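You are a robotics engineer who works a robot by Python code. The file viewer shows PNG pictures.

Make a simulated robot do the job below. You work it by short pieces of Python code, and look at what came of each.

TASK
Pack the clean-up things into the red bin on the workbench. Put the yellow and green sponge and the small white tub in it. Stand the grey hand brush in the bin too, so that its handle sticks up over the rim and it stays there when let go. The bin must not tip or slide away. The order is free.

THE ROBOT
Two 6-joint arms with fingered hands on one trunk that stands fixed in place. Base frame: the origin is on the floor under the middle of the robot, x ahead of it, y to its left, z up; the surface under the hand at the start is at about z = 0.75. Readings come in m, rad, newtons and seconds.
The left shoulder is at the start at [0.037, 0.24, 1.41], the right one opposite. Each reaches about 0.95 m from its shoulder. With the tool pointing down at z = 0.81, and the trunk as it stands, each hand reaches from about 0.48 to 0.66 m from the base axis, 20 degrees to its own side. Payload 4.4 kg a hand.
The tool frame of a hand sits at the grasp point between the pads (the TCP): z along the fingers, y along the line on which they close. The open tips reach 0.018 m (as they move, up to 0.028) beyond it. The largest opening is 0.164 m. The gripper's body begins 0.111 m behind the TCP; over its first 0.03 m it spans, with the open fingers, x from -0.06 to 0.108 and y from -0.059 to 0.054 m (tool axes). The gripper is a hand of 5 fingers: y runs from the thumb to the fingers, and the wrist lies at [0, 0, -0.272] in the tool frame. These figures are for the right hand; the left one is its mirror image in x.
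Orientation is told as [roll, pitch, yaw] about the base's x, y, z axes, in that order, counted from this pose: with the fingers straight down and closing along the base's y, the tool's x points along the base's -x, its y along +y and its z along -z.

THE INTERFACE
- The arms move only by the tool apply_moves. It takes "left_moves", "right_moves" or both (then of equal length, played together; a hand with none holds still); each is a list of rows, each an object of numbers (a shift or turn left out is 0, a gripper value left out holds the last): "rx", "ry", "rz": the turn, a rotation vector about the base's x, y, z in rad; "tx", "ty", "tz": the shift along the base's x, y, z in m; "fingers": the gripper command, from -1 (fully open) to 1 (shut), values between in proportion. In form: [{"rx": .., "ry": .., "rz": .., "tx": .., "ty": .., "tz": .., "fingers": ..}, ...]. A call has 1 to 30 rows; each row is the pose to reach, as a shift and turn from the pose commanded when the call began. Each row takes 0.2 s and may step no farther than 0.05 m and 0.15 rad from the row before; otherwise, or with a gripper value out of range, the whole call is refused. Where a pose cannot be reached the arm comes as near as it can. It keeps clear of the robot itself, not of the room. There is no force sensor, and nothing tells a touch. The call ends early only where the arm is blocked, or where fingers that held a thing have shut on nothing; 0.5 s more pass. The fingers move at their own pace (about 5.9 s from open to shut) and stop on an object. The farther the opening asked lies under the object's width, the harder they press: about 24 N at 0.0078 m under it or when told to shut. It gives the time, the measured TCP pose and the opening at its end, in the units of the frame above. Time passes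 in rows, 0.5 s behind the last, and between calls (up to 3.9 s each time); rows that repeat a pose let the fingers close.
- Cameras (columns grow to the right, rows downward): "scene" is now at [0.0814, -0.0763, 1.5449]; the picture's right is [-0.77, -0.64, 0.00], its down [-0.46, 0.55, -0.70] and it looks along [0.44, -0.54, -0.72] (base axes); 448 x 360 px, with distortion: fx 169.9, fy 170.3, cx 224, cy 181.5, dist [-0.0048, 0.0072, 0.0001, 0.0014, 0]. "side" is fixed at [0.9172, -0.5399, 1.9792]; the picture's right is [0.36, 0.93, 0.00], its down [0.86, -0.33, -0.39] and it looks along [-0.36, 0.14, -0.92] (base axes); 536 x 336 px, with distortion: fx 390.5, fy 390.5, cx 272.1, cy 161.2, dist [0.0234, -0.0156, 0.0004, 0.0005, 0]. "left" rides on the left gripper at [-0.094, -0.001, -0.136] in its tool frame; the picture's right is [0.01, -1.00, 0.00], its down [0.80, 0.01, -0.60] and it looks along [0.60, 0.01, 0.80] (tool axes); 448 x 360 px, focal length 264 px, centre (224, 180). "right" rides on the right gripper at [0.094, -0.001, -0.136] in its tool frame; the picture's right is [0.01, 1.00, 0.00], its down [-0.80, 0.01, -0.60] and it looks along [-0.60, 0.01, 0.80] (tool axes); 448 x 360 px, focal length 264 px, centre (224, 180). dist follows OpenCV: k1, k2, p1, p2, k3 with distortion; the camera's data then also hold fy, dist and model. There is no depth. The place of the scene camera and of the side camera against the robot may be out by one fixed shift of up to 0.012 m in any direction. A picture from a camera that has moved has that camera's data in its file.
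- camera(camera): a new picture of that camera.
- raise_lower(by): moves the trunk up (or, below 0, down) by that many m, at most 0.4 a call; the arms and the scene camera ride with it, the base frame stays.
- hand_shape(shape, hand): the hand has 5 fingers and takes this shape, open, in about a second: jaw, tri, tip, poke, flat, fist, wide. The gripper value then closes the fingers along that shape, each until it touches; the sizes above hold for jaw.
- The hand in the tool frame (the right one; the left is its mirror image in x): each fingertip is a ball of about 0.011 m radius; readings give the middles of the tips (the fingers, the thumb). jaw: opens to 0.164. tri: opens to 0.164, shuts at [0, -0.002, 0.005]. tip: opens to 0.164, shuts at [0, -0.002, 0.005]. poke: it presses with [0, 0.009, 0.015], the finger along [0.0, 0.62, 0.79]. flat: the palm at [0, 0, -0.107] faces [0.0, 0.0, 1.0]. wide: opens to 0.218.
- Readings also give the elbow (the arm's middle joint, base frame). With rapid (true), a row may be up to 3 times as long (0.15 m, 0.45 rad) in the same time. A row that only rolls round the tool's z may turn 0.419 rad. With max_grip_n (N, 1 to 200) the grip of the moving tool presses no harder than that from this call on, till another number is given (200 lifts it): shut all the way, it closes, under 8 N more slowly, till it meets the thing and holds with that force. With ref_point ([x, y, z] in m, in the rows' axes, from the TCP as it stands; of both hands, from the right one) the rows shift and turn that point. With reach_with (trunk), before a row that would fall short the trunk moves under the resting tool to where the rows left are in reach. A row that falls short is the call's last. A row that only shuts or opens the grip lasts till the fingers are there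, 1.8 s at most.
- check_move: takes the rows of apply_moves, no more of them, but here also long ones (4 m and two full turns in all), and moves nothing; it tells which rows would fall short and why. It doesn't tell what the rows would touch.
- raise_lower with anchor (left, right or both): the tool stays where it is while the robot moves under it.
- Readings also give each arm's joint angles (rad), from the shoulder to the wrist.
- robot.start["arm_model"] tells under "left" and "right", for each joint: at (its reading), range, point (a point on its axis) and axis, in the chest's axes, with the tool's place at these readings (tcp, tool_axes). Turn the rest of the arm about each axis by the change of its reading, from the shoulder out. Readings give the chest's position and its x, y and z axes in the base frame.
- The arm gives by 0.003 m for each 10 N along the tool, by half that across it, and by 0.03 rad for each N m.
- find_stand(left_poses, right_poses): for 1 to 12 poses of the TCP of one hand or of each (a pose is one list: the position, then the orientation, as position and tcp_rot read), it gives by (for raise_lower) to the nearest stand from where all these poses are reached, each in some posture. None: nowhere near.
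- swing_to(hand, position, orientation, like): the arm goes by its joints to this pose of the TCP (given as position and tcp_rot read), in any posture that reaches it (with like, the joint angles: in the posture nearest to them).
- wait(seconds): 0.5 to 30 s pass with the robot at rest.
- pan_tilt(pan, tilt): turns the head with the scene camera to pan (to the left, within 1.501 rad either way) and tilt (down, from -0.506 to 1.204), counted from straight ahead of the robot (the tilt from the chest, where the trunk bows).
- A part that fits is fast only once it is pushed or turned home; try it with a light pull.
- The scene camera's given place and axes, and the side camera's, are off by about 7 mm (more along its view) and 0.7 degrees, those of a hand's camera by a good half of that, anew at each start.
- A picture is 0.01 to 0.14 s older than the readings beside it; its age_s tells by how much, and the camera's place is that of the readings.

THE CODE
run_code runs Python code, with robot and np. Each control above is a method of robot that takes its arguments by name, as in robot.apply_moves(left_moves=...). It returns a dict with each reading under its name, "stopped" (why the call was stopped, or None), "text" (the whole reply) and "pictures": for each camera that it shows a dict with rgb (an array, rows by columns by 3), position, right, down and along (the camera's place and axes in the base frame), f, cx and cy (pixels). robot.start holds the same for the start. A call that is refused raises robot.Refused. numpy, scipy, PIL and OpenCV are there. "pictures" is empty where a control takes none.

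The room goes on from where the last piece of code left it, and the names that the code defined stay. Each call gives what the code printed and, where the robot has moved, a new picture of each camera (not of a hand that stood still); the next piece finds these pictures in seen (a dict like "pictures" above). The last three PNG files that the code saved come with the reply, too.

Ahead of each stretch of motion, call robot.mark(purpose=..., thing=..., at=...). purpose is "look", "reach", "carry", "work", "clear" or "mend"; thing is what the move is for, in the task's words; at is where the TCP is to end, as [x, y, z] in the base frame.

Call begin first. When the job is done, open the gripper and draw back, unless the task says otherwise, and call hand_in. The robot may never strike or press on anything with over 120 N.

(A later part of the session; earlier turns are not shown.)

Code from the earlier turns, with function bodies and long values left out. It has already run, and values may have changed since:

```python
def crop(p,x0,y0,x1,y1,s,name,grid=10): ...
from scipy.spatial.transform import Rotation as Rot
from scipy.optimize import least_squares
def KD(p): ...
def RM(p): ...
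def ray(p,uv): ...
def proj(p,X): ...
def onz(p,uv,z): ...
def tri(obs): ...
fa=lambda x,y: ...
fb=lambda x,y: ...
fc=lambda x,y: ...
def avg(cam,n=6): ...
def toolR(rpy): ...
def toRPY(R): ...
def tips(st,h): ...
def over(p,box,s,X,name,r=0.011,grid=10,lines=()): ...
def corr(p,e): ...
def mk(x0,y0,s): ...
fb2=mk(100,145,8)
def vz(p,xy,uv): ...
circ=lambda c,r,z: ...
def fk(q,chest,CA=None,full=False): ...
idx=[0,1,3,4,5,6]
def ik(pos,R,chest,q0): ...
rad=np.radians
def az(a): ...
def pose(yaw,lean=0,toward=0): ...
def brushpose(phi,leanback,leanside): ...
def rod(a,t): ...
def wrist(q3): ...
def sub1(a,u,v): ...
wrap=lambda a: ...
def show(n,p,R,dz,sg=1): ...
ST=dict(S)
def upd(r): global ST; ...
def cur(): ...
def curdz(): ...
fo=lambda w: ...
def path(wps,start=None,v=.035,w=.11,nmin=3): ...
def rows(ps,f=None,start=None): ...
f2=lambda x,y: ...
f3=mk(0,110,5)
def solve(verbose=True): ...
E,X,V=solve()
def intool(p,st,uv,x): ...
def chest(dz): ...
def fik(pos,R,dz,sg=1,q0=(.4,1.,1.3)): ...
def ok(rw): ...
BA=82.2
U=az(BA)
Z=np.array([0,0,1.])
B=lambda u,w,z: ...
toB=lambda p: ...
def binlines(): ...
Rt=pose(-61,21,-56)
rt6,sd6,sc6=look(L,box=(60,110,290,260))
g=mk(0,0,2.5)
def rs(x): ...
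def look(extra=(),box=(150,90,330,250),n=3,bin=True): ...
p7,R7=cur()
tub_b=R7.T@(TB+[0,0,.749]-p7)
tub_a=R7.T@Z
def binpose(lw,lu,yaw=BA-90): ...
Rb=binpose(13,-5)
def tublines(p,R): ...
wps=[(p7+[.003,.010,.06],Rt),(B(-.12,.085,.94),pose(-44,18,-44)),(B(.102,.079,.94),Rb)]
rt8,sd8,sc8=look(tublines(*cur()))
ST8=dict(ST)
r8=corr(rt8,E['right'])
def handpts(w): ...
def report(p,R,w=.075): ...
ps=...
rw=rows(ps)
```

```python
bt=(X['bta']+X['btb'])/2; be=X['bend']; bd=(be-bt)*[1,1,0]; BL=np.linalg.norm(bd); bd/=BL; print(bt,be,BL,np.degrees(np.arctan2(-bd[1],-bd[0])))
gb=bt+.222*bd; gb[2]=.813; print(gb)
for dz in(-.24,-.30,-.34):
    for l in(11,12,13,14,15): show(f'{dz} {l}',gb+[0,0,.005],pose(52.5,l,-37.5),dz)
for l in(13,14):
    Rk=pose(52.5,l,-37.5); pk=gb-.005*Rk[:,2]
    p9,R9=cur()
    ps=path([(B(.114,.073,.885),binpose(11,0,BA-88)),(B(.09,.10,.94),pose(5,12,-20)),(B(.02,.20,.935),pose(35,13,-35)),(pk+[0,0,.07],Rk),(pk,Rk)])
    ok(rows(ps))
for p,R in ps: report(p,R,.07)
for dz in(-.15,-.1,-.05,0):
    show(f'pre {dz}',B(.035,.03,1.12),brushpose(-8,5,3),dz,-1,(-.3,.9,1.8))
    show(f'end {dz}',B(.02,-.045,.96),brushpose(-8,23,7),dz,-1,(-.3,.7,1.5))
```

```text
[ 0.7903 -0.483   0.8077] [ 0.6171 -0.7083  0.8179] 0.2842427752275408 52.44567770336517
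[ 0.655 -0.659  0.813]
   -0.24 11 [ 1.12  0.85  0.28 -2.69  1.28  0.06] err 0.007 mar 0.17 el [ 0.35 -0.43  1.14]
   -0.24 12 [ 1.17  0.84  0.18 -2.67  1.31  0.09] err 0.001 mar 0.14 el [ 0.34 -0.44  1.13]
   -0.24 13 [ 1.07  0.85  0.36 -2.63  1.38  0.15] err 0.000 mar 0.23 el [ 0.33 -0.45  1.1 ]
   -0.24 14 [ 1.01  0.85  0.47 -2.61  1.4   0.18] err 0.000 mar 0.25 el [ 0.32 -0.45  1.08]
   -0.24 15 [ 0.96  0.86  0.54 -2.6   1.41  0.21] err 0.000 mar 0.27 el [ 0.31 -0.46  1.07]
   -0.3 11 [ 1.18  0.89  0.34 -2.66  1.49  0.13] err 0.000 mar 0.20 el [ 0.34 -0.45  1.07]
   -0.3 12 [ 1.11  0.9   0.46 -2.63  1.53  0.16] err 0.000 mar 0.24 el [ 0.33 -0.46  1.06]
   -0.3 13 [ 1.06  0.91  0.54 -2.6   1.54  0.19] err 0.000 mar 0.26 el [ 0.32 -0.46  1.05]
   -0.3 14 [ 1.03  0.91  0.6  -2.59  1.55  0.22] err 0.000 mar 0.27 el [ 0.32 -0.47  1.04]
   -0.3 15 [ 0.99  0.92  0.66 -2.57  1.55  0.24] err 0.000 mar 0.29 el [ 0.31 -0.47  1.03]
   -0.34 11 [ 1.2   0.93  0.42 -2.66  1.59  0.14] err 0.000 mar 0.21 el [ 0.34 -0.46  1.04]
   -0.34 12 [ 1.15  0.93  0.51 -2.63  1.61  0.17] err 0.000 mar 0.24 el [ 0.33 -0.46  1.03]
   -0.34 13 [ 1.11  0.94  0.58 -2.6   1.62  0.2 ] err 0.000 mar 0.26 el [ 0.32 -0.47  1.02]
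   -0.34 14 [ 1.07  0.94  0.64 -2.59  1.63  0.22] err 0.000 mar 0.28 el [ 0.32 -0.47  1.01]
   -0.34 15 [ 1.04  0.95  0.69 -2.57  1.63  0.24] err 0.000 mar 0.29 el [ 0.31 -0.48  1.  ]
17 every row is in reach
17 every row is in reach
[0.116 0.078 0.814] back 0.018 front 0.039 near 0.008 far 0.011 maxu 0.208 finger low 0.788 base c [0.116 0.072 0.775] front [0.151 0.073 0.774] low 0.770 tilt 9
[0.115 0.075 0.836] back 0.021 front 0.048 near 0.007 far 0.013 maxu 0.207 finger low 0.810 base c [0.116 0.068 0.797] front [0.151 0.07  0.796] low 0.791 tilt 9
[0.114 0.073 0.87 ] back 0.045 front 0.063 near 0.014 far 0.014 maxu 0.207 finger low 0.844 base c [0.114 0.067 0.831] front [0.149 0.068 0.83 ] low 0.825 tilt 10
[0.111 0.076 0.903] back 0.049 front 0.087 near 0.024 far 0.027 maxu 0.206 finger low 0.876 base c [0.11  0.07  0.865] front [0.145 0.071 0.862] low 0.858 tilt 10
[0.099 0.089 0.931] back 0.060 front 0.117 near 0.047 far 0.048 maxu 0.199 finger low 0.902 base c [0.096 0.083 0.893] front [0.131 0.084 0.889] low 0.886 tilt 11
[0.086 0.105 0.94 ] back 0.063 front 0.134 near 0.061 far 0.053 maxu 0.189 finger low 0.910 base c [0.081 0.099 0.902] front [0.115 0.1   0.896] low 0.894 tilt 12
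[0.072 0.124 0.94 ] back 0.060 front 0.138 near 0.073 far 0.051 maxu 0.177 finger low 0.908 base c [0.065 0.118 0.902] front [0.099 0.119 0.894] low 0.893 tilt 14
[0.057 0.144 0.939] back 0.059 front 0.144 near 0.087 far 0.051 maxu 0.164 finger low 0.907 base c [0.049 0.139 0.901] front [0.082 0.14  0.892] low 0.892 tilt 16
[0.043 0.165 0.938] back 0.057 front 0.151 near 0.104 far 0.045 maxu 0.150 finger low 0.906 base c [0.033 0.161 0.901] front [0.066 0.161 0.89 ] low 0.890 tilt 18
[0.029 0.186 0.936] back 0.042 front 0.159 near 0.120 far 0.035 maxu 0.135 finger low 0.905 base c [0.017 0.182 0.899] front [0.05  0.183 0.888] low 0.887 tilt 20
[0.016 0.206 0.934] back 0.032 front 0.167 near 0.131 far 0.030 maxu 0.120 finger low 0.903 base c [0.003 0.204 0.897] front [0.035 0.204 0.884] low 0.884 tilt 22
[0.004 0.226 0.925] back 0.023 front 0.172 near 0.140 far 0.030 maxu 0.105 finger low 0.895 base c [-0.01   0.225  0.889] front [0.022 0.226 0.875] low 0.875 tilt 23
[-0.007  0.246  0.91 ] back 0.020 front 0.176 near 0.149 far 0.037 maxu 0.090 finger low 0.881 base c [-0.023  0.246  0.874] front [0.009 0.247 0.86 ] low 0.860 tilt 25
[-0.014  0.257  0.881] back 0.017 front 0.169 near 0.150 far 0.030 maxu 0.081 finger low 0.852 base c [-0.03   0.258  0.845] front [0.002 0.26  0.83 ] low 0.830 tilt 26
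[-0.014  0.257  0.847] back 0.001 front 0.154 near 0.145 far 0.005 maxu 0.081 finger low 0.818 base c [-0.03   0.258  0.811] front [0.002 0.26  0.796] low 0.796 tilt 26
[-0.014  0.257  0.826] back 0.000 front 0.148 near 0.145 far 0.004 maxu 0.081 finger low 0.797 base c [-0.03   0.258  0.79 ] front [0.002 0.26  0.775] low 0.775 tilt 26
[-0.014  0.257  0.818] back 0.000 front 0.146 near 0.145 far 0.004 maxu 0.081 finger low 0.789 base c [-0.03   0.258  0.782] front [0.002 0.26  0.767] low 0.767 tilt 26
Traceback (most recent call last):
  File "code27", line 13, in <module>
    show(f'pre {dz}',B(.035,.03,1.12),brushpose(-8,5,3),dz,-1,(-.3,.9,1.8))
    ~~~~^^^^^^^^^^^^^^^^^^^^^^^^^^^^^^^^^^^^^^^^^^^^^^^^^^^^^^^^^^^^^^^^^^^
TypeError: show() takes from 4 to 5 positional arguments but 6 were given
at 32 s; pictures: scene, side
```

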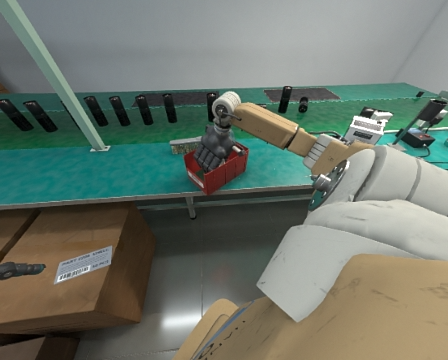

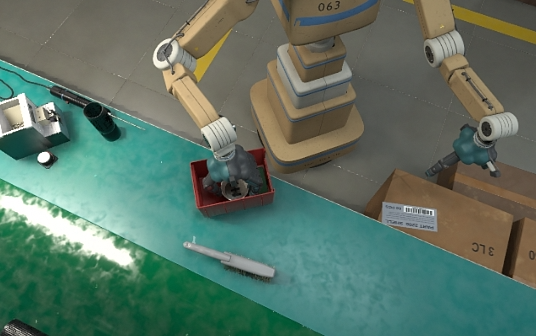

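```python
def show(n,p,R,dz,sg=1,q0=(.4,1.,1.3)):
    q,e,m,el=fik(p,R,dz,sg,q0);print('  ',n,q[idx].round(2),'err %.3f mar %.2f'%(e,m),'el',el.round(2))
bn=np.cross(Z,-bd)
toS=lambda p:np.array([(p-bt)@bd,(p-bt)@bn,p[2]]).round(4)
print('block rear',toS(tri([(V['sd'],fa(380,820)),(V['rt'],fb2(545,310)),(V['rt1'],f3(668,692))])[0]),toS(onz(V['sd'],fa(357,885),.808)))
print('bristle',toS(X['bri']),toS(X['bri2']),[toS(onz(V['sd'],fa(*q),.749)) for q in[(378,932),(695,1032)]])
print('handle',[toS(onz(V['sd'],fa(*q),.816)) for q in[(425,846),(416,886),(300,800),(287,843),(200,768),(188,810),(130,747),(118,787)]])
for pp,uvs in[(V['rt'],[fb2(440,238),fb2(400,328),fb2(250,143),fb2(215,232)]),(corr(sc6,E['scene']),[mk(160,120,8)(*q) for q in[(330,130),(335,158),(400,116),(405,143),(480,104),(483,128)]])]:
    for uv in uvs:
        o,d=ray(pp,uv);print(toS(o+d*((bt-o)@bn)/(d@bn)),end=' ')
    print()
def outside(p,R,w):
    out=[]
    for c,r in handpts(w):
        q=toB(p+R@np.array(c));out.append(np.linalg.norm(q-np.clip(q,[-.005,-.004,0],[.23,.148,.872]))-r)
    return round(min(out),4)
for s_ in(.21,.216,.222):
  for w in(.02,.046):
    Rk=pose(52.5,13,-37.5);gb=bt+s_*bd;gb[2]=.813;print(s_,w,[outside(gb-.005*Rk[:,2]+[0,0,h],Rk,w) for h in(0,.02,.04,.06)])
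for dz in(-.2,-.15,-.1,-.05):
    show(f'pre {dz}',B(.035,.03,1.12),brushpose(-8,5,3),dz,-1,(-.3,.9,1.8))
    show(f'end {dz}',B(.02,-.045,.96),brushpose(-8,23,7),dz,-1,(-.3,.7,1.5))
```

```text
block rear [0.1605 0.014  0.8123] [ 0.1607 -0.0139  0.808 ]
bristle [0.0091 0.0222 0.746 ] [0.1544 0.0264 0.7513] [array([ 0.1546, -0.0242,  0.749 ]), array([ 0.0087, -0.0235,  0.749 ])]
handle [array([0.1375, 0.0087, 0.816 ]), array([ 0.1356, -0.0079,  0.816 ]), array([0.1946, 0.0113, 0.816 ]), array([ 0.1935, -0.0071,  0.816 ]), array([0.24  , 0.0115, 0.816 ]), array([ 0.2384, -0.0064,  0.816 ]), array([0.2718, 0.0112, 0.816 ]), array([ 0.2703, -0.0061,  0.816 ])]
[0.1896 0.     0.7904] [0.1915 0.     0.8307] [ 0.2436 -0.      0.795 ] [0.2415 0.     0.8322] 
[0.1656 0.     0.8237] [0.167  0.     0.8027] [0.2118 0.     0.8279] [0.214  0.     0.8076] [ 0.2651 -0.      0.8298] [ 0.2669 -0.      0.8119] 
0.21 0.02 [np.float64(0.0165), np.float64(0.0165), np.float64(0.0233), np.float64(0.0376)]
0.21 0.046 [np.float64(0.0099), np.float64(0.0099), np.float64(0.017), np.float64(0.0326)]
0.216 0.02 [np.float64(0.0139), np.float64(0.0139), np.float64(0.0212), np.float64(0.0362)]
0.216 0.046 [np.float64(0.0069), np.float64(0.0069), np.float64(0.0148), np.float64(0.0312)]
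0.222 0.02 [np.float64(0.0124), np.float64(0.0124), np.float64(0.0201), np.float64(0.0354)]
0.222 0.046 [np.float64(0.0049), np.float64(0.0049), np.float64(0.0134), np.float64(0.0303)]
   pre -0.2 [-0.93  1.9   2.18 -0.97 -1.48 -1.83] err 0.099 mar 0.22 el [ 0.12 -0.56  1.33]
   end -0.2 [-0.7   0.94  1.78 -2.1  -0.99 -1.58] err 0.000 mar 0.45 el [-0.15 -0.51  1.05]
   pre -0.15 [-1.    1.9   2.12 -1.01 -1.49 -1.76] err 0.052 mar 0.15 el [ 0.12 -0.56  1.37]
   end -0.15 [-0.61  0.79  1.62 -2.31 -0.97 -1.45] err 0.000 mar 0.54 el [-0.14 -0.48  1.05]
   pre -0.1 [-0.97  1.74  2.05 -1.25 -1.14 -1.86] err 0.000 mar 0.18 el [-0.01 -0.59  1.37]
   end -0.1 [-0.52  0.68  1.44 -2.48 -1.02 -1.34] err 0.000 mar 0.38 el [-0.13 -0.45  1.06]
   pre -0.05 [-0.72  1.26  1.96 -1.53 -0.72 -1.96] err 0.000 mar 0.43 el [-0.1  -0.57  1.28]
   end -0.05 [-0.42  0.59  1.22 -2.62 -1.11 -1.25] err 0.000 mar 0.24 el [-0.1  -0.43  1.08]
at 32 s; pictures: none, as the robot has not moved
```

```python
Rk=pose(52.5,13,-46); gb=bt+.217*bd+.001*bn; gb[2]=.815; pk=gb-.005*Rk[:,2]
p9,R9=cur()
ps=path([(B(.114,.075,.885),binpose(11,0,BA-88)),(B(.09,.10,.94),pose(5,12,-20)),(B(.02,.205,.94),pose(37,13,-38)),(pk+[.002,-.002,.075],Rk)])
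assert ok(rows(ps+path([(pk,Rk)],start=ps[-1])))
robot.mark(purpose='clear',thing='small white tub',at=B(.114,.075,.885).round(3).tolist())
r=upd(robot.apply_moves(right_moves=[{'fingers':fo(.097)}]))
a=avg('right',1);crop(a,0,0,448,360,1.5,'c.png',None)
robot.mark(purpose='reach',thing='grey hand brush',at=pk.round(3).tolist())
r=upd(robot.apply_moves(right_moves=rows(ps,[None]*3+[fo(.046)]*(len(ps)-3),start=(p9,R9))))
Sb=lambda s,n,z:np.r_[(bt+s*bd+n*bn)[:2],z]
BRL=[[Sb(.14,-.009,.811),Sb(.283,-.008,.821),Sb(.283,.011,.821),Sb(.14,.009,.811)],[Sb(.16,-.015,.808),Sb(.08,-.018,.808),Sb(0,-.012,.808),Sb(0,.012,.808),Sb(.08,.018,.808),Sb(.16,.015,.808),Sb(.16,-.015,.808)]]
rt10,sd10,sc10=look(BRL,box=(150,120,300,290),bin=False);ST10=dict(ST)
```

```text
20 every row is in reach
stopped None t 33.7 pos [0.4957, -0.5077, 0.8042] rot [0.027, -0.206, -0.064] w 0.0962 
 q [0.223, 1.098, 0.0, 1.745, -2.046, 1.602, 1.854] chest [0.0192, -0.003, 1.1609] 
 tips [[0.0423, 0.0607, 0.0058], [0.015, 0.0609, 0.0061], [-0.0135, 0.0604, 0.0059], [-0.0427, 0.061, 0.0054], [-0.0007, -0.0629, 0.0026]]
stopped None t 37.1 pos [0.6593, -0.6563, 0.8924] rot [-0.222, 0.031, 0.921] w 0.0458 
 q [1.072, 0.897, 0.0, 0.588, -2.646, 1.6, 0.209] chest [0.0219, -0.003, 1.1624] 
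 tips [[0.0431, 0.0339, 0.0055], [0.0139, 0.0341, 0.0056], [-0.0137, 0.0337, 0.0062], [-0.0436, 0.0339, 0.0059], [0.0001, -0.0363, 0.0033]]
at 37 s; pictures: scene, right, side, c.png, a.png, b.png
```

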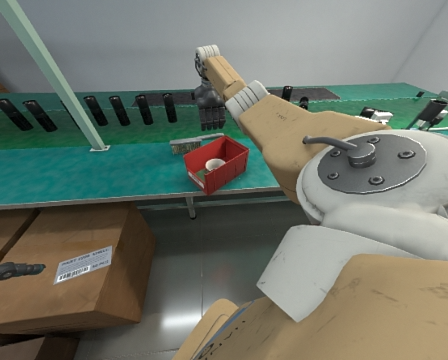

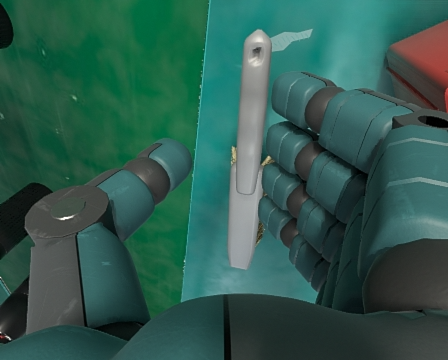

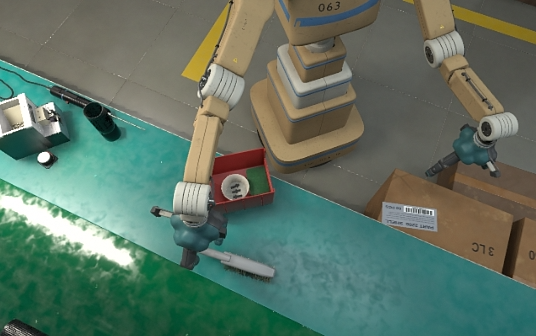

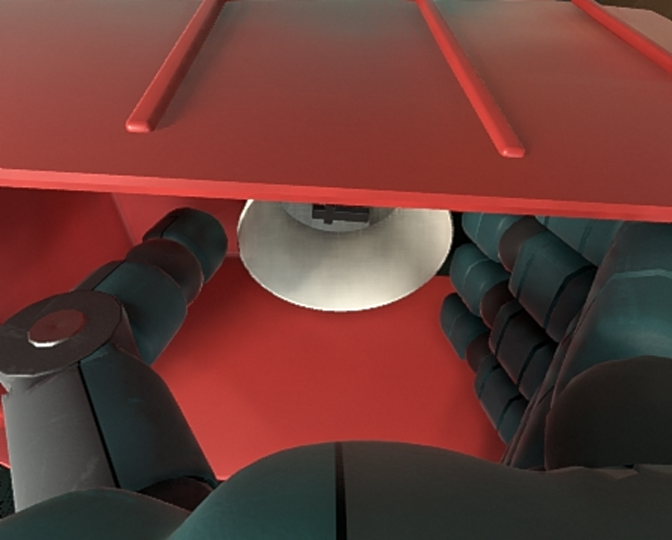

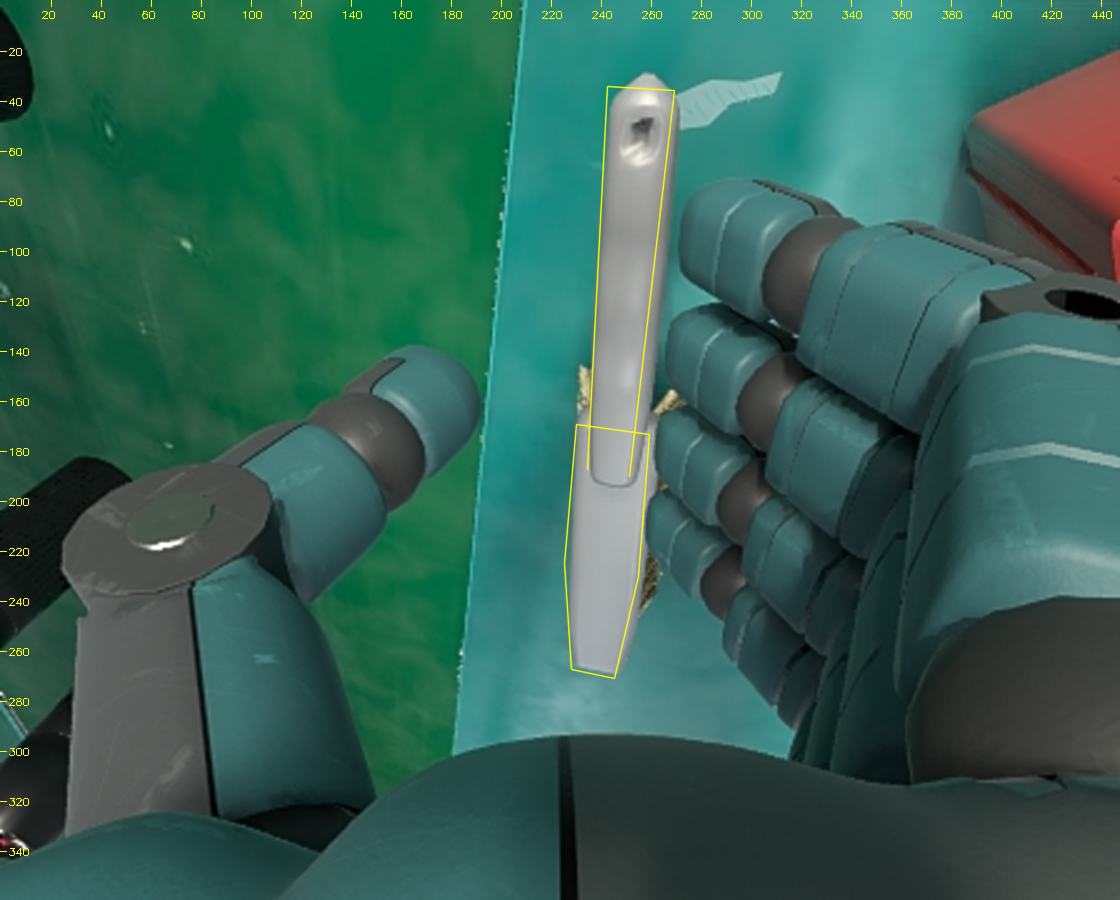

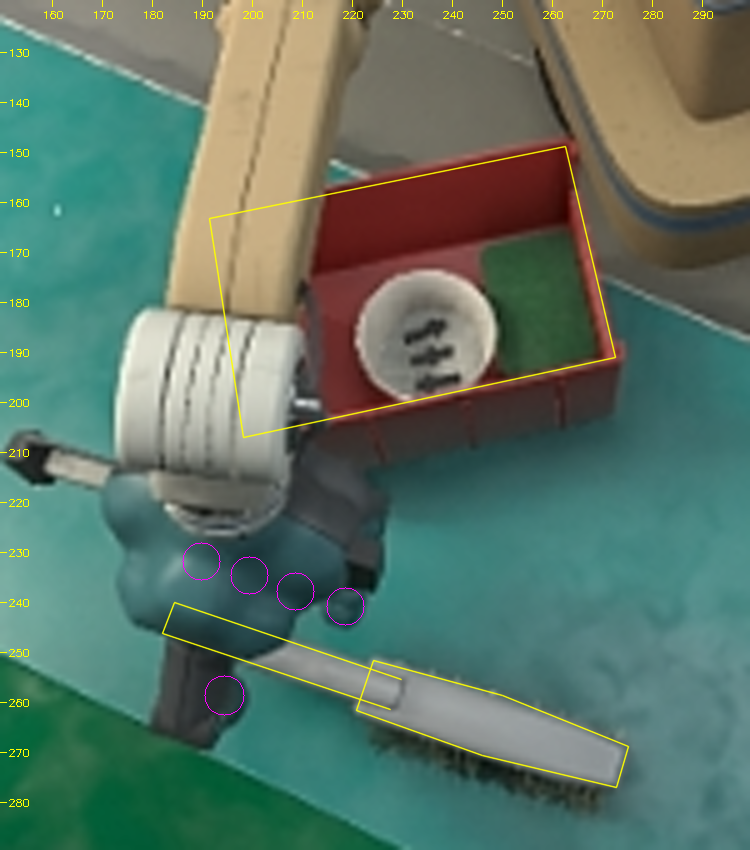

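```python
k=mk(150,120,5);print('tub in bin',[toB(onz(V['sd'],k(*q),.807)).round(3) for q in[(427,337),(356,345),(497,325),(420,271)]])
pk2=pk+.001*bn+.001*bd
ps=path([(pk2-.003*bn+[0,0,.025],Rk),(pk2,Rk)],v=.025)
rw=rows(ps,[fo(.046)]*(len(ps)-2)+[fo(.038)]*2)+rows([ps[-1]],1.); assert ok(rw)
r=upd(robot.apply_moves(right_moves=rw,max_grip_n=24))
rt11,sd11,sc11=look(BRL,box=(150,120,300,290),bin=False);ST11=dict(ST)
over(corr(sc11,E['scene']),(160,100,270,200),8,tips(ST,'right'),'c.png',lines=BRL)
```

```text
tub in bin [array([0.116, 0.083, 0.807]), array([0.071, 0.078, 0.807]), array([0.161, 0.085, 0.807]), array([0.12 , 0.037, 0.807])]
6 every row is in reach
stopped None t 40.8 pos [0.6535, -0.6548, 0.8214] rot [-0.231, 0.036, 0.909] w 0.0211 
 q [0.951, 0.853, 0.0, 0.625, -2.628, 1.501, 0.251] chest [0.0219, -0.0032, 1.1624] 
 tips [[0.0435, 0.0218, 0.0061], [0.0135, 0.0221, 0.0065], [-0.0138, 0.0221, 0.0066], [-0.042, 0.0226, 0.0055], [-0.0003, -0.0213, 0.0022]]
at 41 s; pictures: scene, right, side, a.png, b.png, c.png
```

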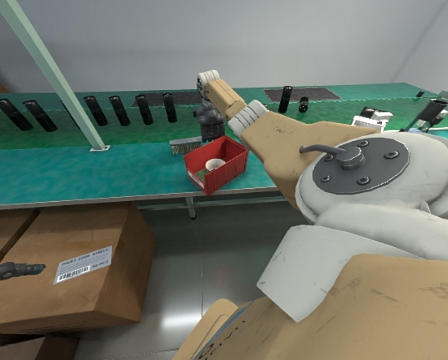

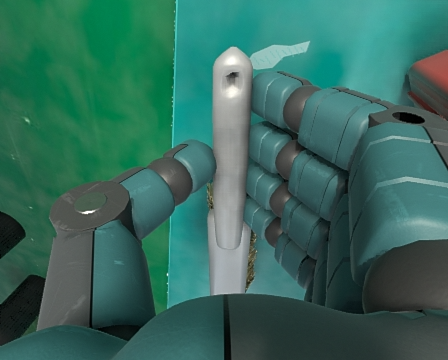

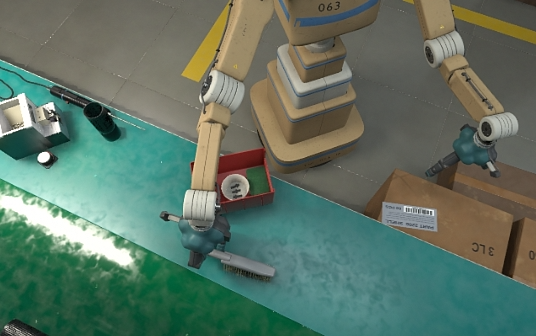

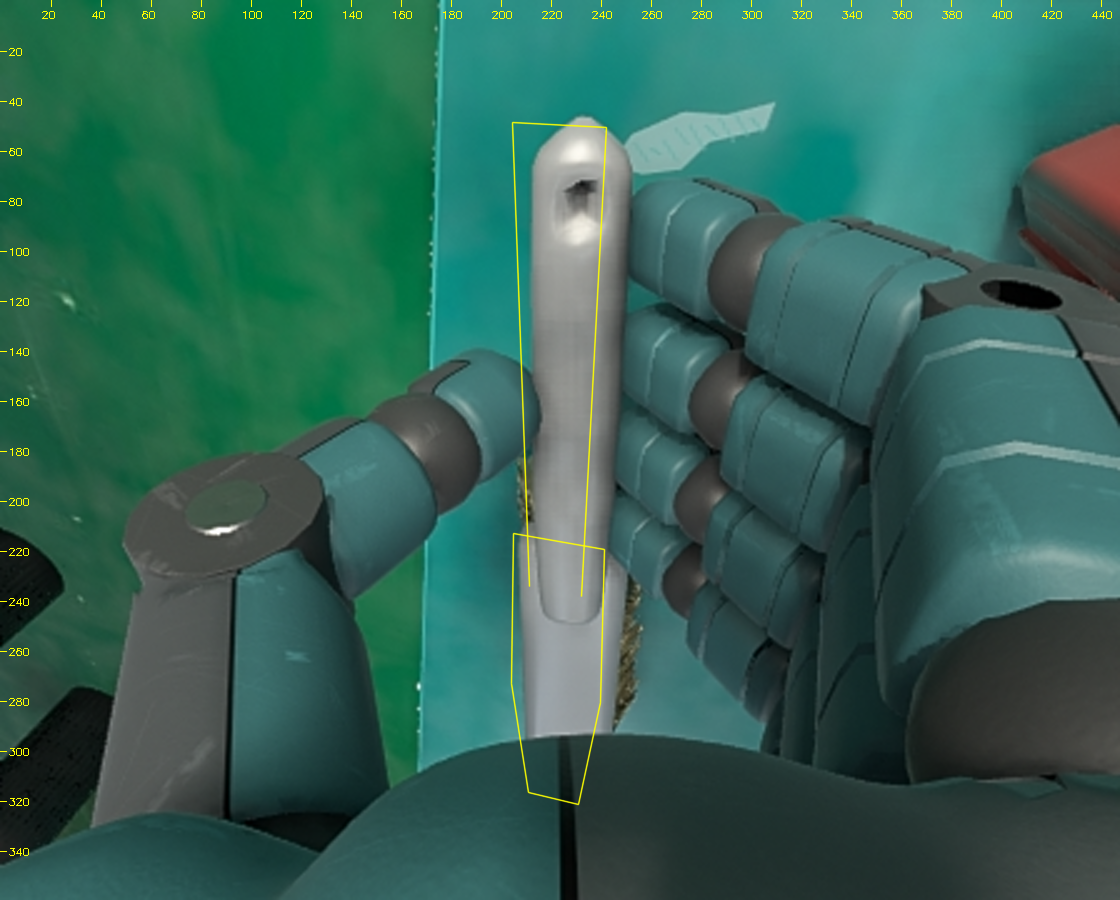

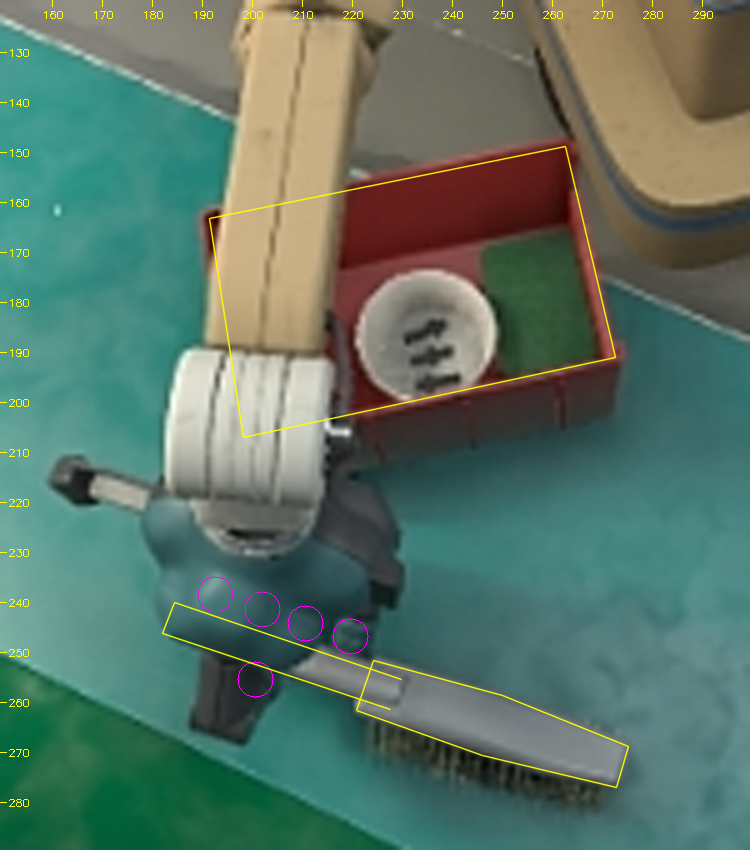

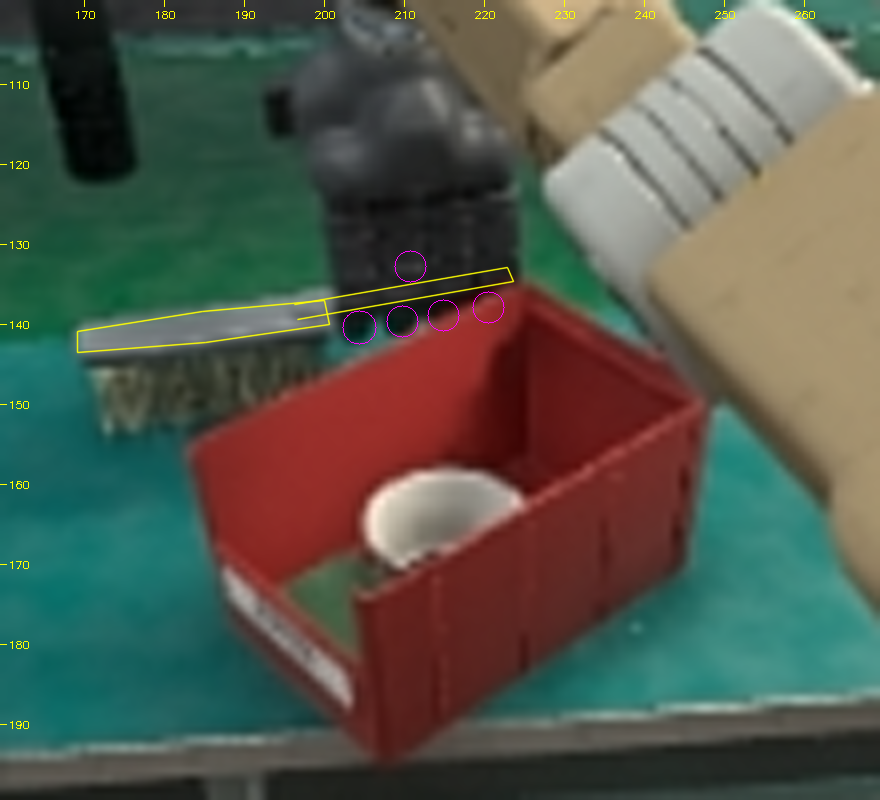

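```python
robot.mark(purpose='carry',thing='grey hand brush',at=B(.022,-.045,.955).round(3).tolist())
r=upd(robot.raise_lower(by=.18))
p11,R11=np.array(ST11['right_position']),toolR(ST11['right_tcp_rot'])
# brush model in its own frame (s from the tip, n sideways, h over the back)
BM=[[(.14,-.01,.003),(.283,-.01,.013),(.283,.01,.013),(.14,.01,.003)],[(.16,-.015,0),(.08,-.018,0),(0,-.012,0),(0,.012,0),(.08,.018,0),(.16,.015,0),(.16,-.015,0)],
    [(.009,-.023,-.059),(.009,.023,-.059),(.155,.025,-.059),(.155,-.025,-.059),(.009,-.023,-.059)],[(.012,-.012,-.012),(.009,-.023,-.059)],[(.012,.012,-.012),(.009,.023,-.059)]]
def setrel(roll,pitch=0):
    global BRo,BRm
    c=Sb(.217,.002,.815); Q=Rot.from_rotvec(bn*rad(pitch)).as_matrix()@Rot.from_rotvec(bd*rad(roll)).as_matrix()
    BRm=R11.T@Q@np.c_[bd,bn,Z]; BRo=np.array([0,.0003,.0045])-BRm@np.array([.2165,0,.008])
setrel(7)
bp=lambda p,R,x:p+R@(BRo+BRm@np.array(x))
brl=lambda p,R:[[bp(p,R,x) for x in L] for L in BM]
print(BRm)
rt12,sd12,sc12=look(brl(*cur()),box=(150,160,310,320),bin=False);ST12=dict(ST)
over(corr(sc12,E['scene']),(150,100,250,180),10,tips(ST,'right'),'c.png',lines=brl(*cur()))
```

```text
stopped None t 43.6 pos [0.658, -0.6561, 1.0005] rot [-0.225, 0.037, 0.906] w 0.0206 
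 q [1.04, 0.817, 0.0, 0.4, -2.695, 1.412, 0.192] chest [0.0129, -0.0046, 1.3416] 
 tips [[0.0424, 0.0211, 0.0062], [0.0138, 0.0214, 0.0055], [-0.0141, 0.0209, 0.0059], [-0.0434, 0.0214, 0.0055], [-0.0003, -0.0213, 0.0022]]
[[ 0.9993  0.0019  0.0365]
 [ 0.0021  0.9941 -0.1085]
 [ 0.0365 -0.1085 -0.9934]]
at 44 s; pictures: scene, right, left, side, a.png, b.png, c.png
```

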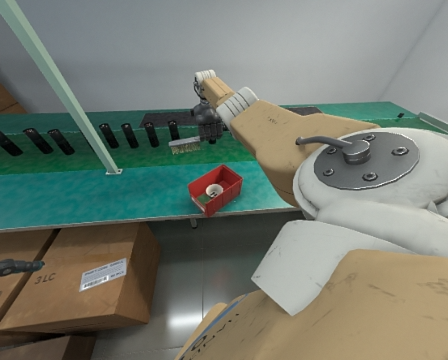

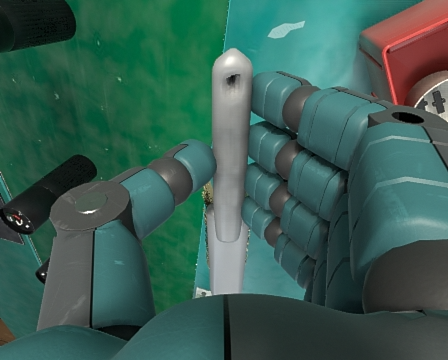

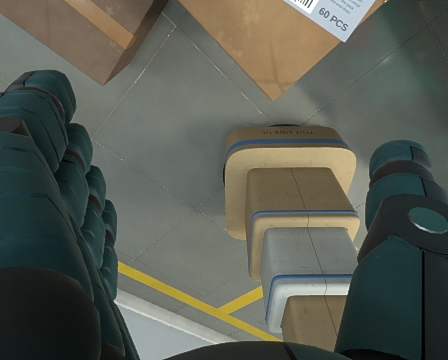

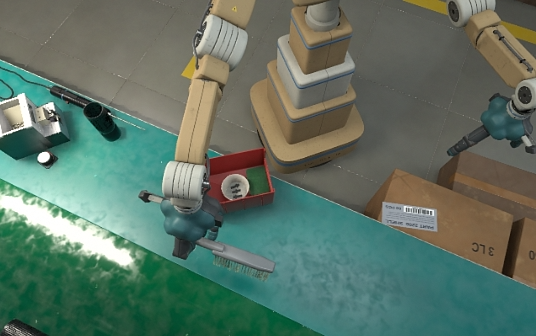

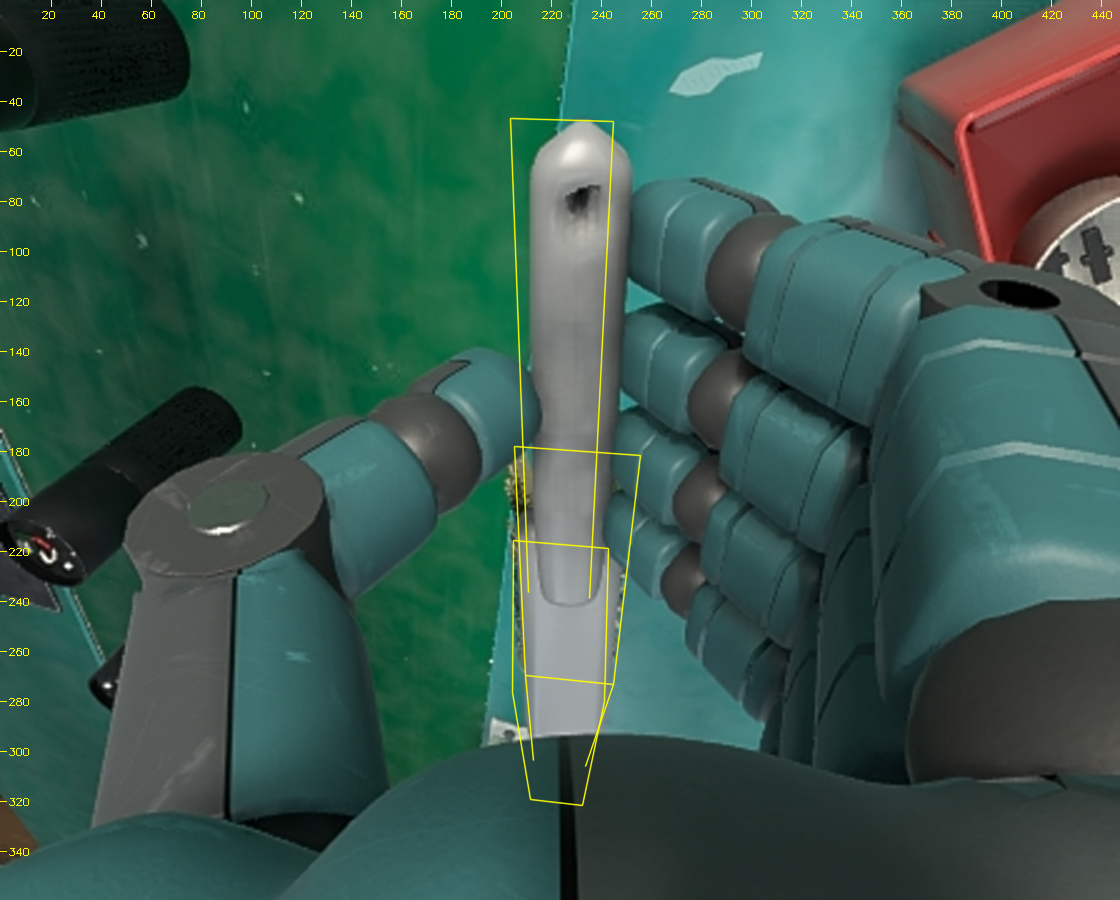

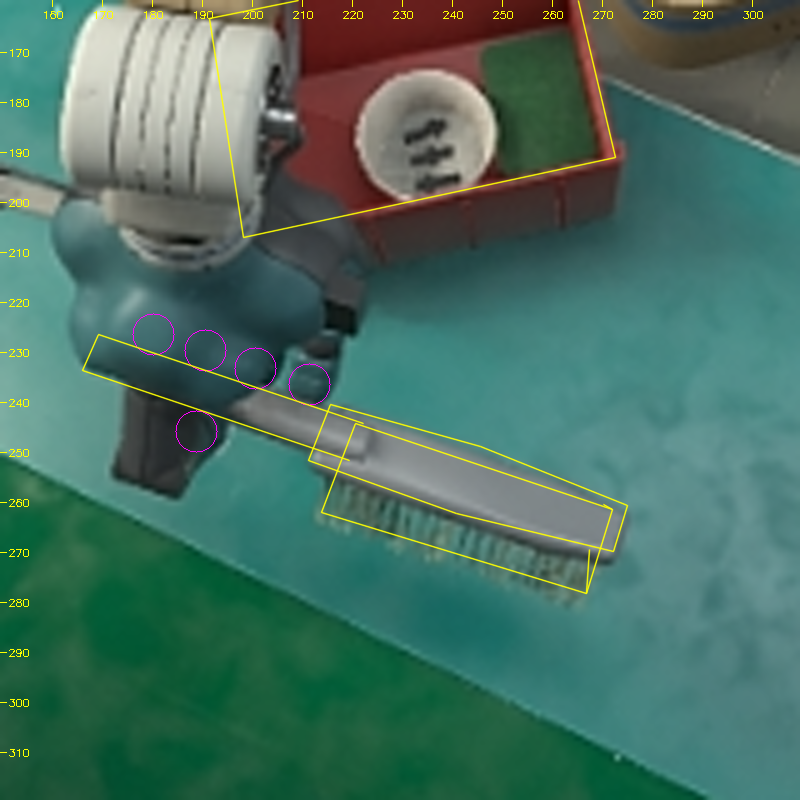

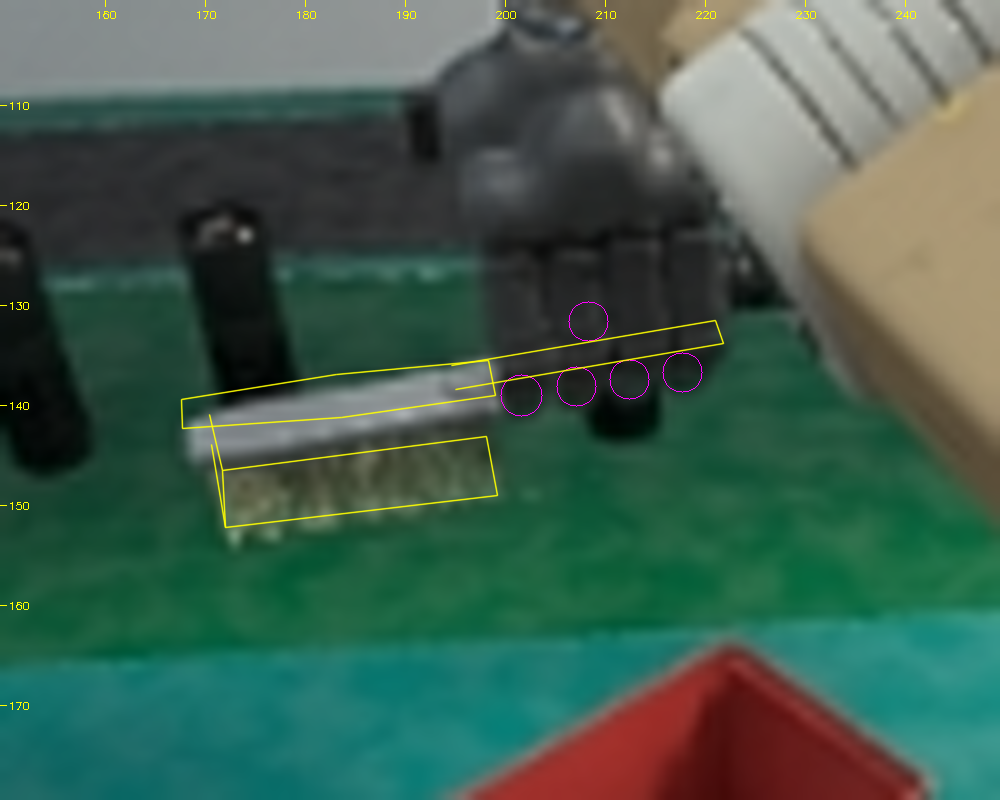

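```python
setrel(13,3.6);print(BRm,BRo)
over(corr(sd12,E['side']),(150,200,310,300),6,tips(ST,'right'),'a.png',lines=brl(*cur()))
over(corr(sc12,E['scene']),(150,120,250,170),10,tips(ST,'right'),'b.png',lines=brl(*cur()))
def stand(tip,lb,ls,phi=BA-90):
    Rq=brushpose(phi,lb,ls); M=np.c_[Rq[:,0],Rq[:,1],-Rq[:,2]]; R=M@np.linalg.inv(BRm); return B(*tip)-R@BRo,R
dz=curdz();print(dz)
for n,a in[('pre',((.038,.045,.905),3,2)),('pre2',((.038,.045,.905),10,2)),('mid',((.04,.048,.83),14,4)),('end',((.044,.052,.755),23,7))]:
    p,R=stand(*a);print(p,toRPY(R));show(n,p,R,dz,-1,(-.3,.8,1.6))
ppre,Rpre=stand((.038,.042,.905),5,2)
qa=np.array(ST['right_joint angles']);qb=fik(ppre,Rpre,dz,-1,(-.3,.8,1.6))[0]
Cc,CAc=np.array(ST['chest position']),np.array(ST['chest axes']).T
for t in np.linspace(0,1,11):
    p,R,P=fk(qa+(qb-qa)*t,Cc,CAc,True);print(round(t,1),toB(p).round(3),'tip',toB(bp(p,R,(0,0,0))).round(3),'low %.3f'%min(x[2] for L in brl(p,R) for x in L),'el',P[3].round(2))
```

```text
[[ 0.9996  0.0122 -0.0247]
 [-0.0123  0.9999 -0.0036]
 [-0.0247 -0.0039 -0.9997]] [-0.2162  0.003   0.0178]
-0.05950000000000011
[ 0.4266 -0.5821  1.1205] [-2.1092  1.5163  0.9008]
   pre [-0.86  1.49  2.01 -1.39 -0.86 -1.92] err 0.000 mar 0.29 el [-0.07 -0.58  1.34]
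[ 0.4007 -0.5784  1.116 ] [-2.8476  1.414   0.1631]
   pre2 [-0.81  1.26  1.97 -1.65 -0.85 -1.87] err 0.000 mar 0.34 el [-0.12 -0.56  1.28]
[ 0.3886 -0.5819  1.0367] [-2.7983  1.3373  0.2133]
   mid [-0.63  0.87  1.71 -2.2  -0.75 -1.55] err 0.000 mar 0.52 el [-0.14 -0.5   1.16]
[ 0.3609 -0.5835  0.9483] [-2.8231  1.1747  0.19  ]
   end [-0.43  0.6   1.23 -2.63 -1.08 -1.23] err 0.000 mar 0.24 el [-0.1  -0.43  1.07]
0.0 [-0.011  0.253  1.007] tip [0.175 0.363 0.982] low 0.920 el [ 0.32 -0.45  1.28]
0.1 [-0.069  0.271  0.992] tip [0.131 0.346 0.958] low 0.896 el [ 0.28 -0.48  1.24]
0.2 [-0.114  0.278  0.995] tip [0.09  0.318 0.935] low 0.878 el [ 0.23 -0.5   1.21]
0.3 [-0.139  0.275  1.012] tip [0.055 0.284 0.914] low 0.865 el [ 0.18 -0.53  1.19]
0.4 [-0.141  0.261  1.034] tip [0.027 0.251 0.898] low 0.860 el [ 0.13 -0.55  1.19]
0.5 [-0.124  0.238  1.058] tip [0.01  0.219 0.888] low 0.863 el [ 0.08 -0.56  1.19]
0.6 [-0.093  0.206  1.078] tip [0.005 0.189 0.885] low 0.871 el [ 0.03 -0.57  1.21]
0.7 [-0.056  0.165  1.094] tip [0.012 0.16  0.888] low 0.884 el [-0.01 -0.58  1.23]
0.8 [-0.019  0.118  1.106] tip [0.024 0.128 0.894] low 0.892 el [-0.05 -0.58  1.26]
0.9 [0.009 0.066 1.115] tip [0.034 0.091 0.901] low 0.900 el [-0.07 -0.58  1.29]
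1.0 [0.027 0.013 1.121] tip [0.035 0.045 0.907] low 0.906 el [-0.09 -0.58  1.33]
at 44 s; pictures: a.png, b.png
```

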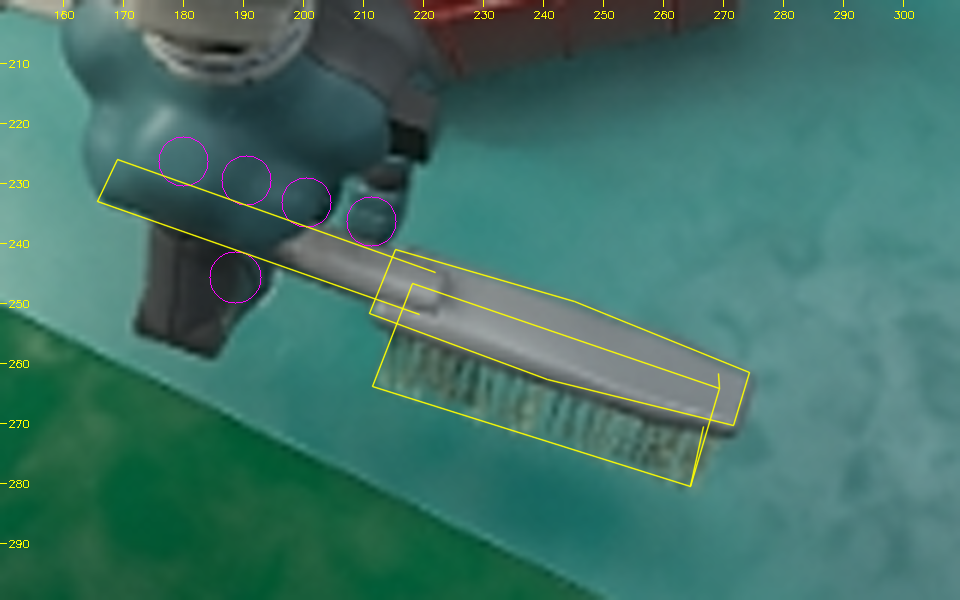

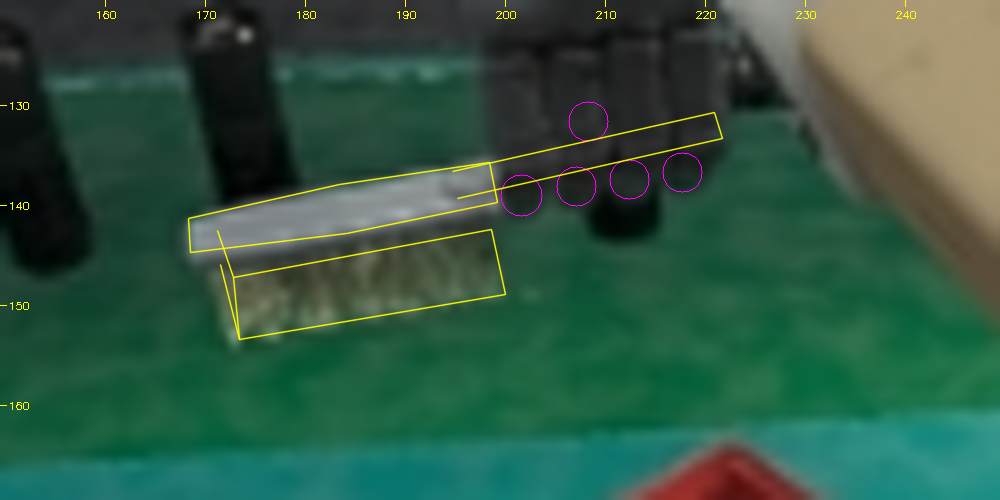

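```python
ppre,Rpre=stand((.038,.046,.905),9,2)
qb,e=ik(ppre,Rpre,Cc,fik(ppre,Rpre,dz,-1,(-.3,.8,1.6))[0])
def ik2(p,R,q0):
    def f(x):
        q=np.zeros(7);q[idx]=x;pp,Rr=fk(q,Cc,CAc);return np.r_[pp-p,.2*Rot.from_matrix(Rr@R.T).as_rotvec()]
    q=np.zeros(7);q[idx]=least_squares(f,np.array(q0)[idx]).x;return q
qb=ik2(ppre,Rpre,qb); qa=ik2(*cur(),ST['right_joint angles']); print(qa,qb)
def qt(t,x):
    q=qa+(qb-qa)*t; q[idx]+=x[:6]*np.sin(np.pi*t)+x[6:]*np.sin(2*np.pi*t); return q
ts=np.linspace(0,1,17); lowpts=[(0,0,0),(.009,.023,-.059),(.009,-.023,-.059)]
def cost(x):
    F=[fk(qt(t,x),Cc,CAc) for t in ts];P=np.array([f[0] for f in F])
    dr=np.array([Rot.from_matrix(b[1]@a[1].T).as_rotvec() for a,b in zip(F,F[1:])])
    low=np.array([min(bp(*f,c)[2] for c in lowpts) for f in F])
    return np.r_[np.diff(P,axis=0).ravel(),.25*dr.ravel(),3*np.minimum(0,low-np.interp(ts,[0,.15,.8,1],[.9,.918,.918,.9])),.04*x]
s=least_squares(cost,np.zeros(12));xs=s.x;print(xs.round(2))
best=None
for n in(19,20,21,22):
    vel=np.minimum(1,np.minimum(np.arange(n)+.7,n-np.arange(n)-.4)/3);tt=np.cumsum(vel)/vel.sum()
    m=min(abs(qt(t,xs)[5]) for t in tt); pp=[fk(qt(t,xs),Cc,CAc) for t in tt]; good=ok(rows(pp));print(n,m)
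    if good and(best is None or m>best[0]):best=(m,tt,pp)
for t in (best[1] if best else tt):
    q=qt(t,xs);p,R,P=fk(q,Cc,CAc,True);print(q[idx].round(2),toB(p).round(3),'tip',toB(bp(p,R,(0,0,0))).round(3),'low %.3f'%min(x[2] for L in brl(p,R) for x in L))
```

```text
[ 1.1524  0.7998  0.      0.1755 -2.7443  1.2899  0.1386] [-0.8214  1.2868  0.      1.9862 -1.6041 -0.8414 -1.8979]
[-0.27  0.29  0.43  0.31  0.22  0.42  0.1  -0.13  0.1  -0.07  0.31 -0.05]
19 every row is in reach
19 0.05282938826819972
20 every row is in reach
20 0.03857647190312127
21 every row is in reach
21 0.09433264919227663
22 every row is in reach
22 0.008991464100575303
[ 1.12  0.81  0.22 -2.72  1.3   0.13] [-0.014  0.262  1.003] tip [0.174 0.368 0.978] low 0.916
[ 1.06  0.83  0.34 -2.67  1.31  0.09] [-0.021  0.268  1.007] tip [0.171 0.365 0.985] low 0.922
[ 0.95  0.86  0.52 -2.59  1.33  0.04] [-0.029  0.272  1.015] tip [0.171 0.353 0.993] low 0.931
[ 0.82  0.9   0.72 -2.49  1.32 -0.02] [-0.034  0.27   1.022] tip [0.173 0.33  0.998] low 0.935
[ 0.69  0.95  0.89 -2.4   1.29 -0.07] [-0.039  0.263  1.028] tip [0.172 0.301 0.997] low 0.935
[ 0.55  1.01  1.05 -2.3   1.21 -0.13] [-0.044  0.252  1.032] tip [0.169 0.267 0.992] low 0.931
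[ 0.41  1.07  1.19 -2.2   1.1  -0.2 ] [-0.047  0.238  1.037] tip [0.163 0.233 0.984] low 0.926
[ 0.26  1.15  1.3  -2.1   0.94 -0.26] [-0.049  0.224  1.043] tip [0.156 0.201 0.976] low 0.921
[ 0.11  1.23  1.4  -2.    0.75 -0.34] [-0.048  0.209  1.052] tip [0.149 0.172 0.969] low 0.918
[-0.04  1.3   1.48 -1.91  0.54 -0.42] [-0.045  0.194  1.062] tip [0.143 0.148 0.963] low 0.917
[-0.18  1.37  1.54 -1.82  0.32 -0.52] [-0.04   0.178  1.074] tip [0.137 0.13  0.959] low 0.919
[-0.31  1.43  1.59 -1.74  0.09 -0.63] [-0.035  0.163  1.087] tip [0.131 0.116 0.954] low 0.921
[-0.43  1.48  1.64 -1.68 -0.12 -0.75] [-0.029  0.145  1.098] tip [0.122 0.106 0.948] low 0.922
[-0.53  1.5   1.69 -1.63 -0.31 -0.89] [-0.024  0.126  1.107] tip [0.112 0.098 0.941] low 0.922
[-0.62  1.5   1.73 -1.6  -0.47 -1.04] [-0.019  0.104  1.113] tip [0.1   0.09  0.931] low 0.920
[-0.68  1.48  1.78 -1.58 -0.59 -1.21] [-0.012  0.081  1.115] tip [0.087 0.082 0.921] low 0.916
[-0.74  1.45  1.83 -1.58 -0.69 -1.39] [-0.002  0.058  1.115] tip [0.073 0.073 0.912] low 0.908
[-0.77  1.39  1.89 -1.58 -0.76 -1.58] [0.009 0.035 1.114] tip [0.06  0.063 0.905] low 0.902
[-0.8   1.34  1.94 -1.59 -0.81 -1.75] [0.021 0.016 1.115] tip [0.048 0.054 0.903] low 0.901
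[-0.82  1.3   1.97 -1.6  -0.83 -1.86] [0.028 0.004 1.116] tip [0.041 0.048 0.904] low 0.903
[-0.82  1.29  1.99 -1.6  -0.84 -1.9 ] [ 0.031 -0.     1.117] tip [0.038 0.046 0.905] low 0.905
at 44 s; pictures: scene, side
```

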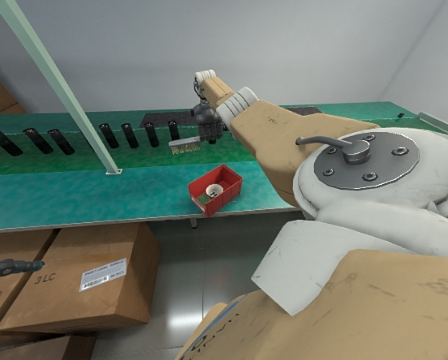

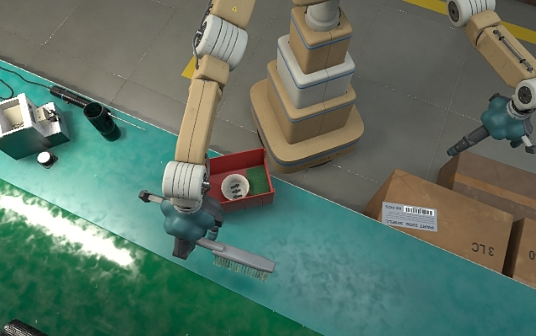

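```python
pp=best[2]
assert ok(rows(pp+[stand((.04,.048,.83),15,4),stand((.044,.052,.755),23,7)]))
r=upd(robot.apply_moves(right_moves=rows(pp)))
rt13,sd13,sc13=look(brl(*cur()),box=(130,60,290,230),bin=False);ST13=dict(ST)
over(corr(sc13,E['scene']),(170,110,290,220),8,tips(ST,'right'),'c.png',lines=brl(*cur())+binlines()[:1])
print(toB(bp(*cur(),(0,0,0))))
```

```text
23 every row is in reach
Traceback (most recent call last):
  File "code34", line 4, in <module>
    r=upd(robot.apply_moves(right_moves=rows(pp)))
          ~~~~~~~~~~~~~~~~~^^^^^^^^^^^^^^^^^^^^^^
Refused: row 8 steps farther than a row can; nothing moved
at 44 s; pictures: scene, side
```

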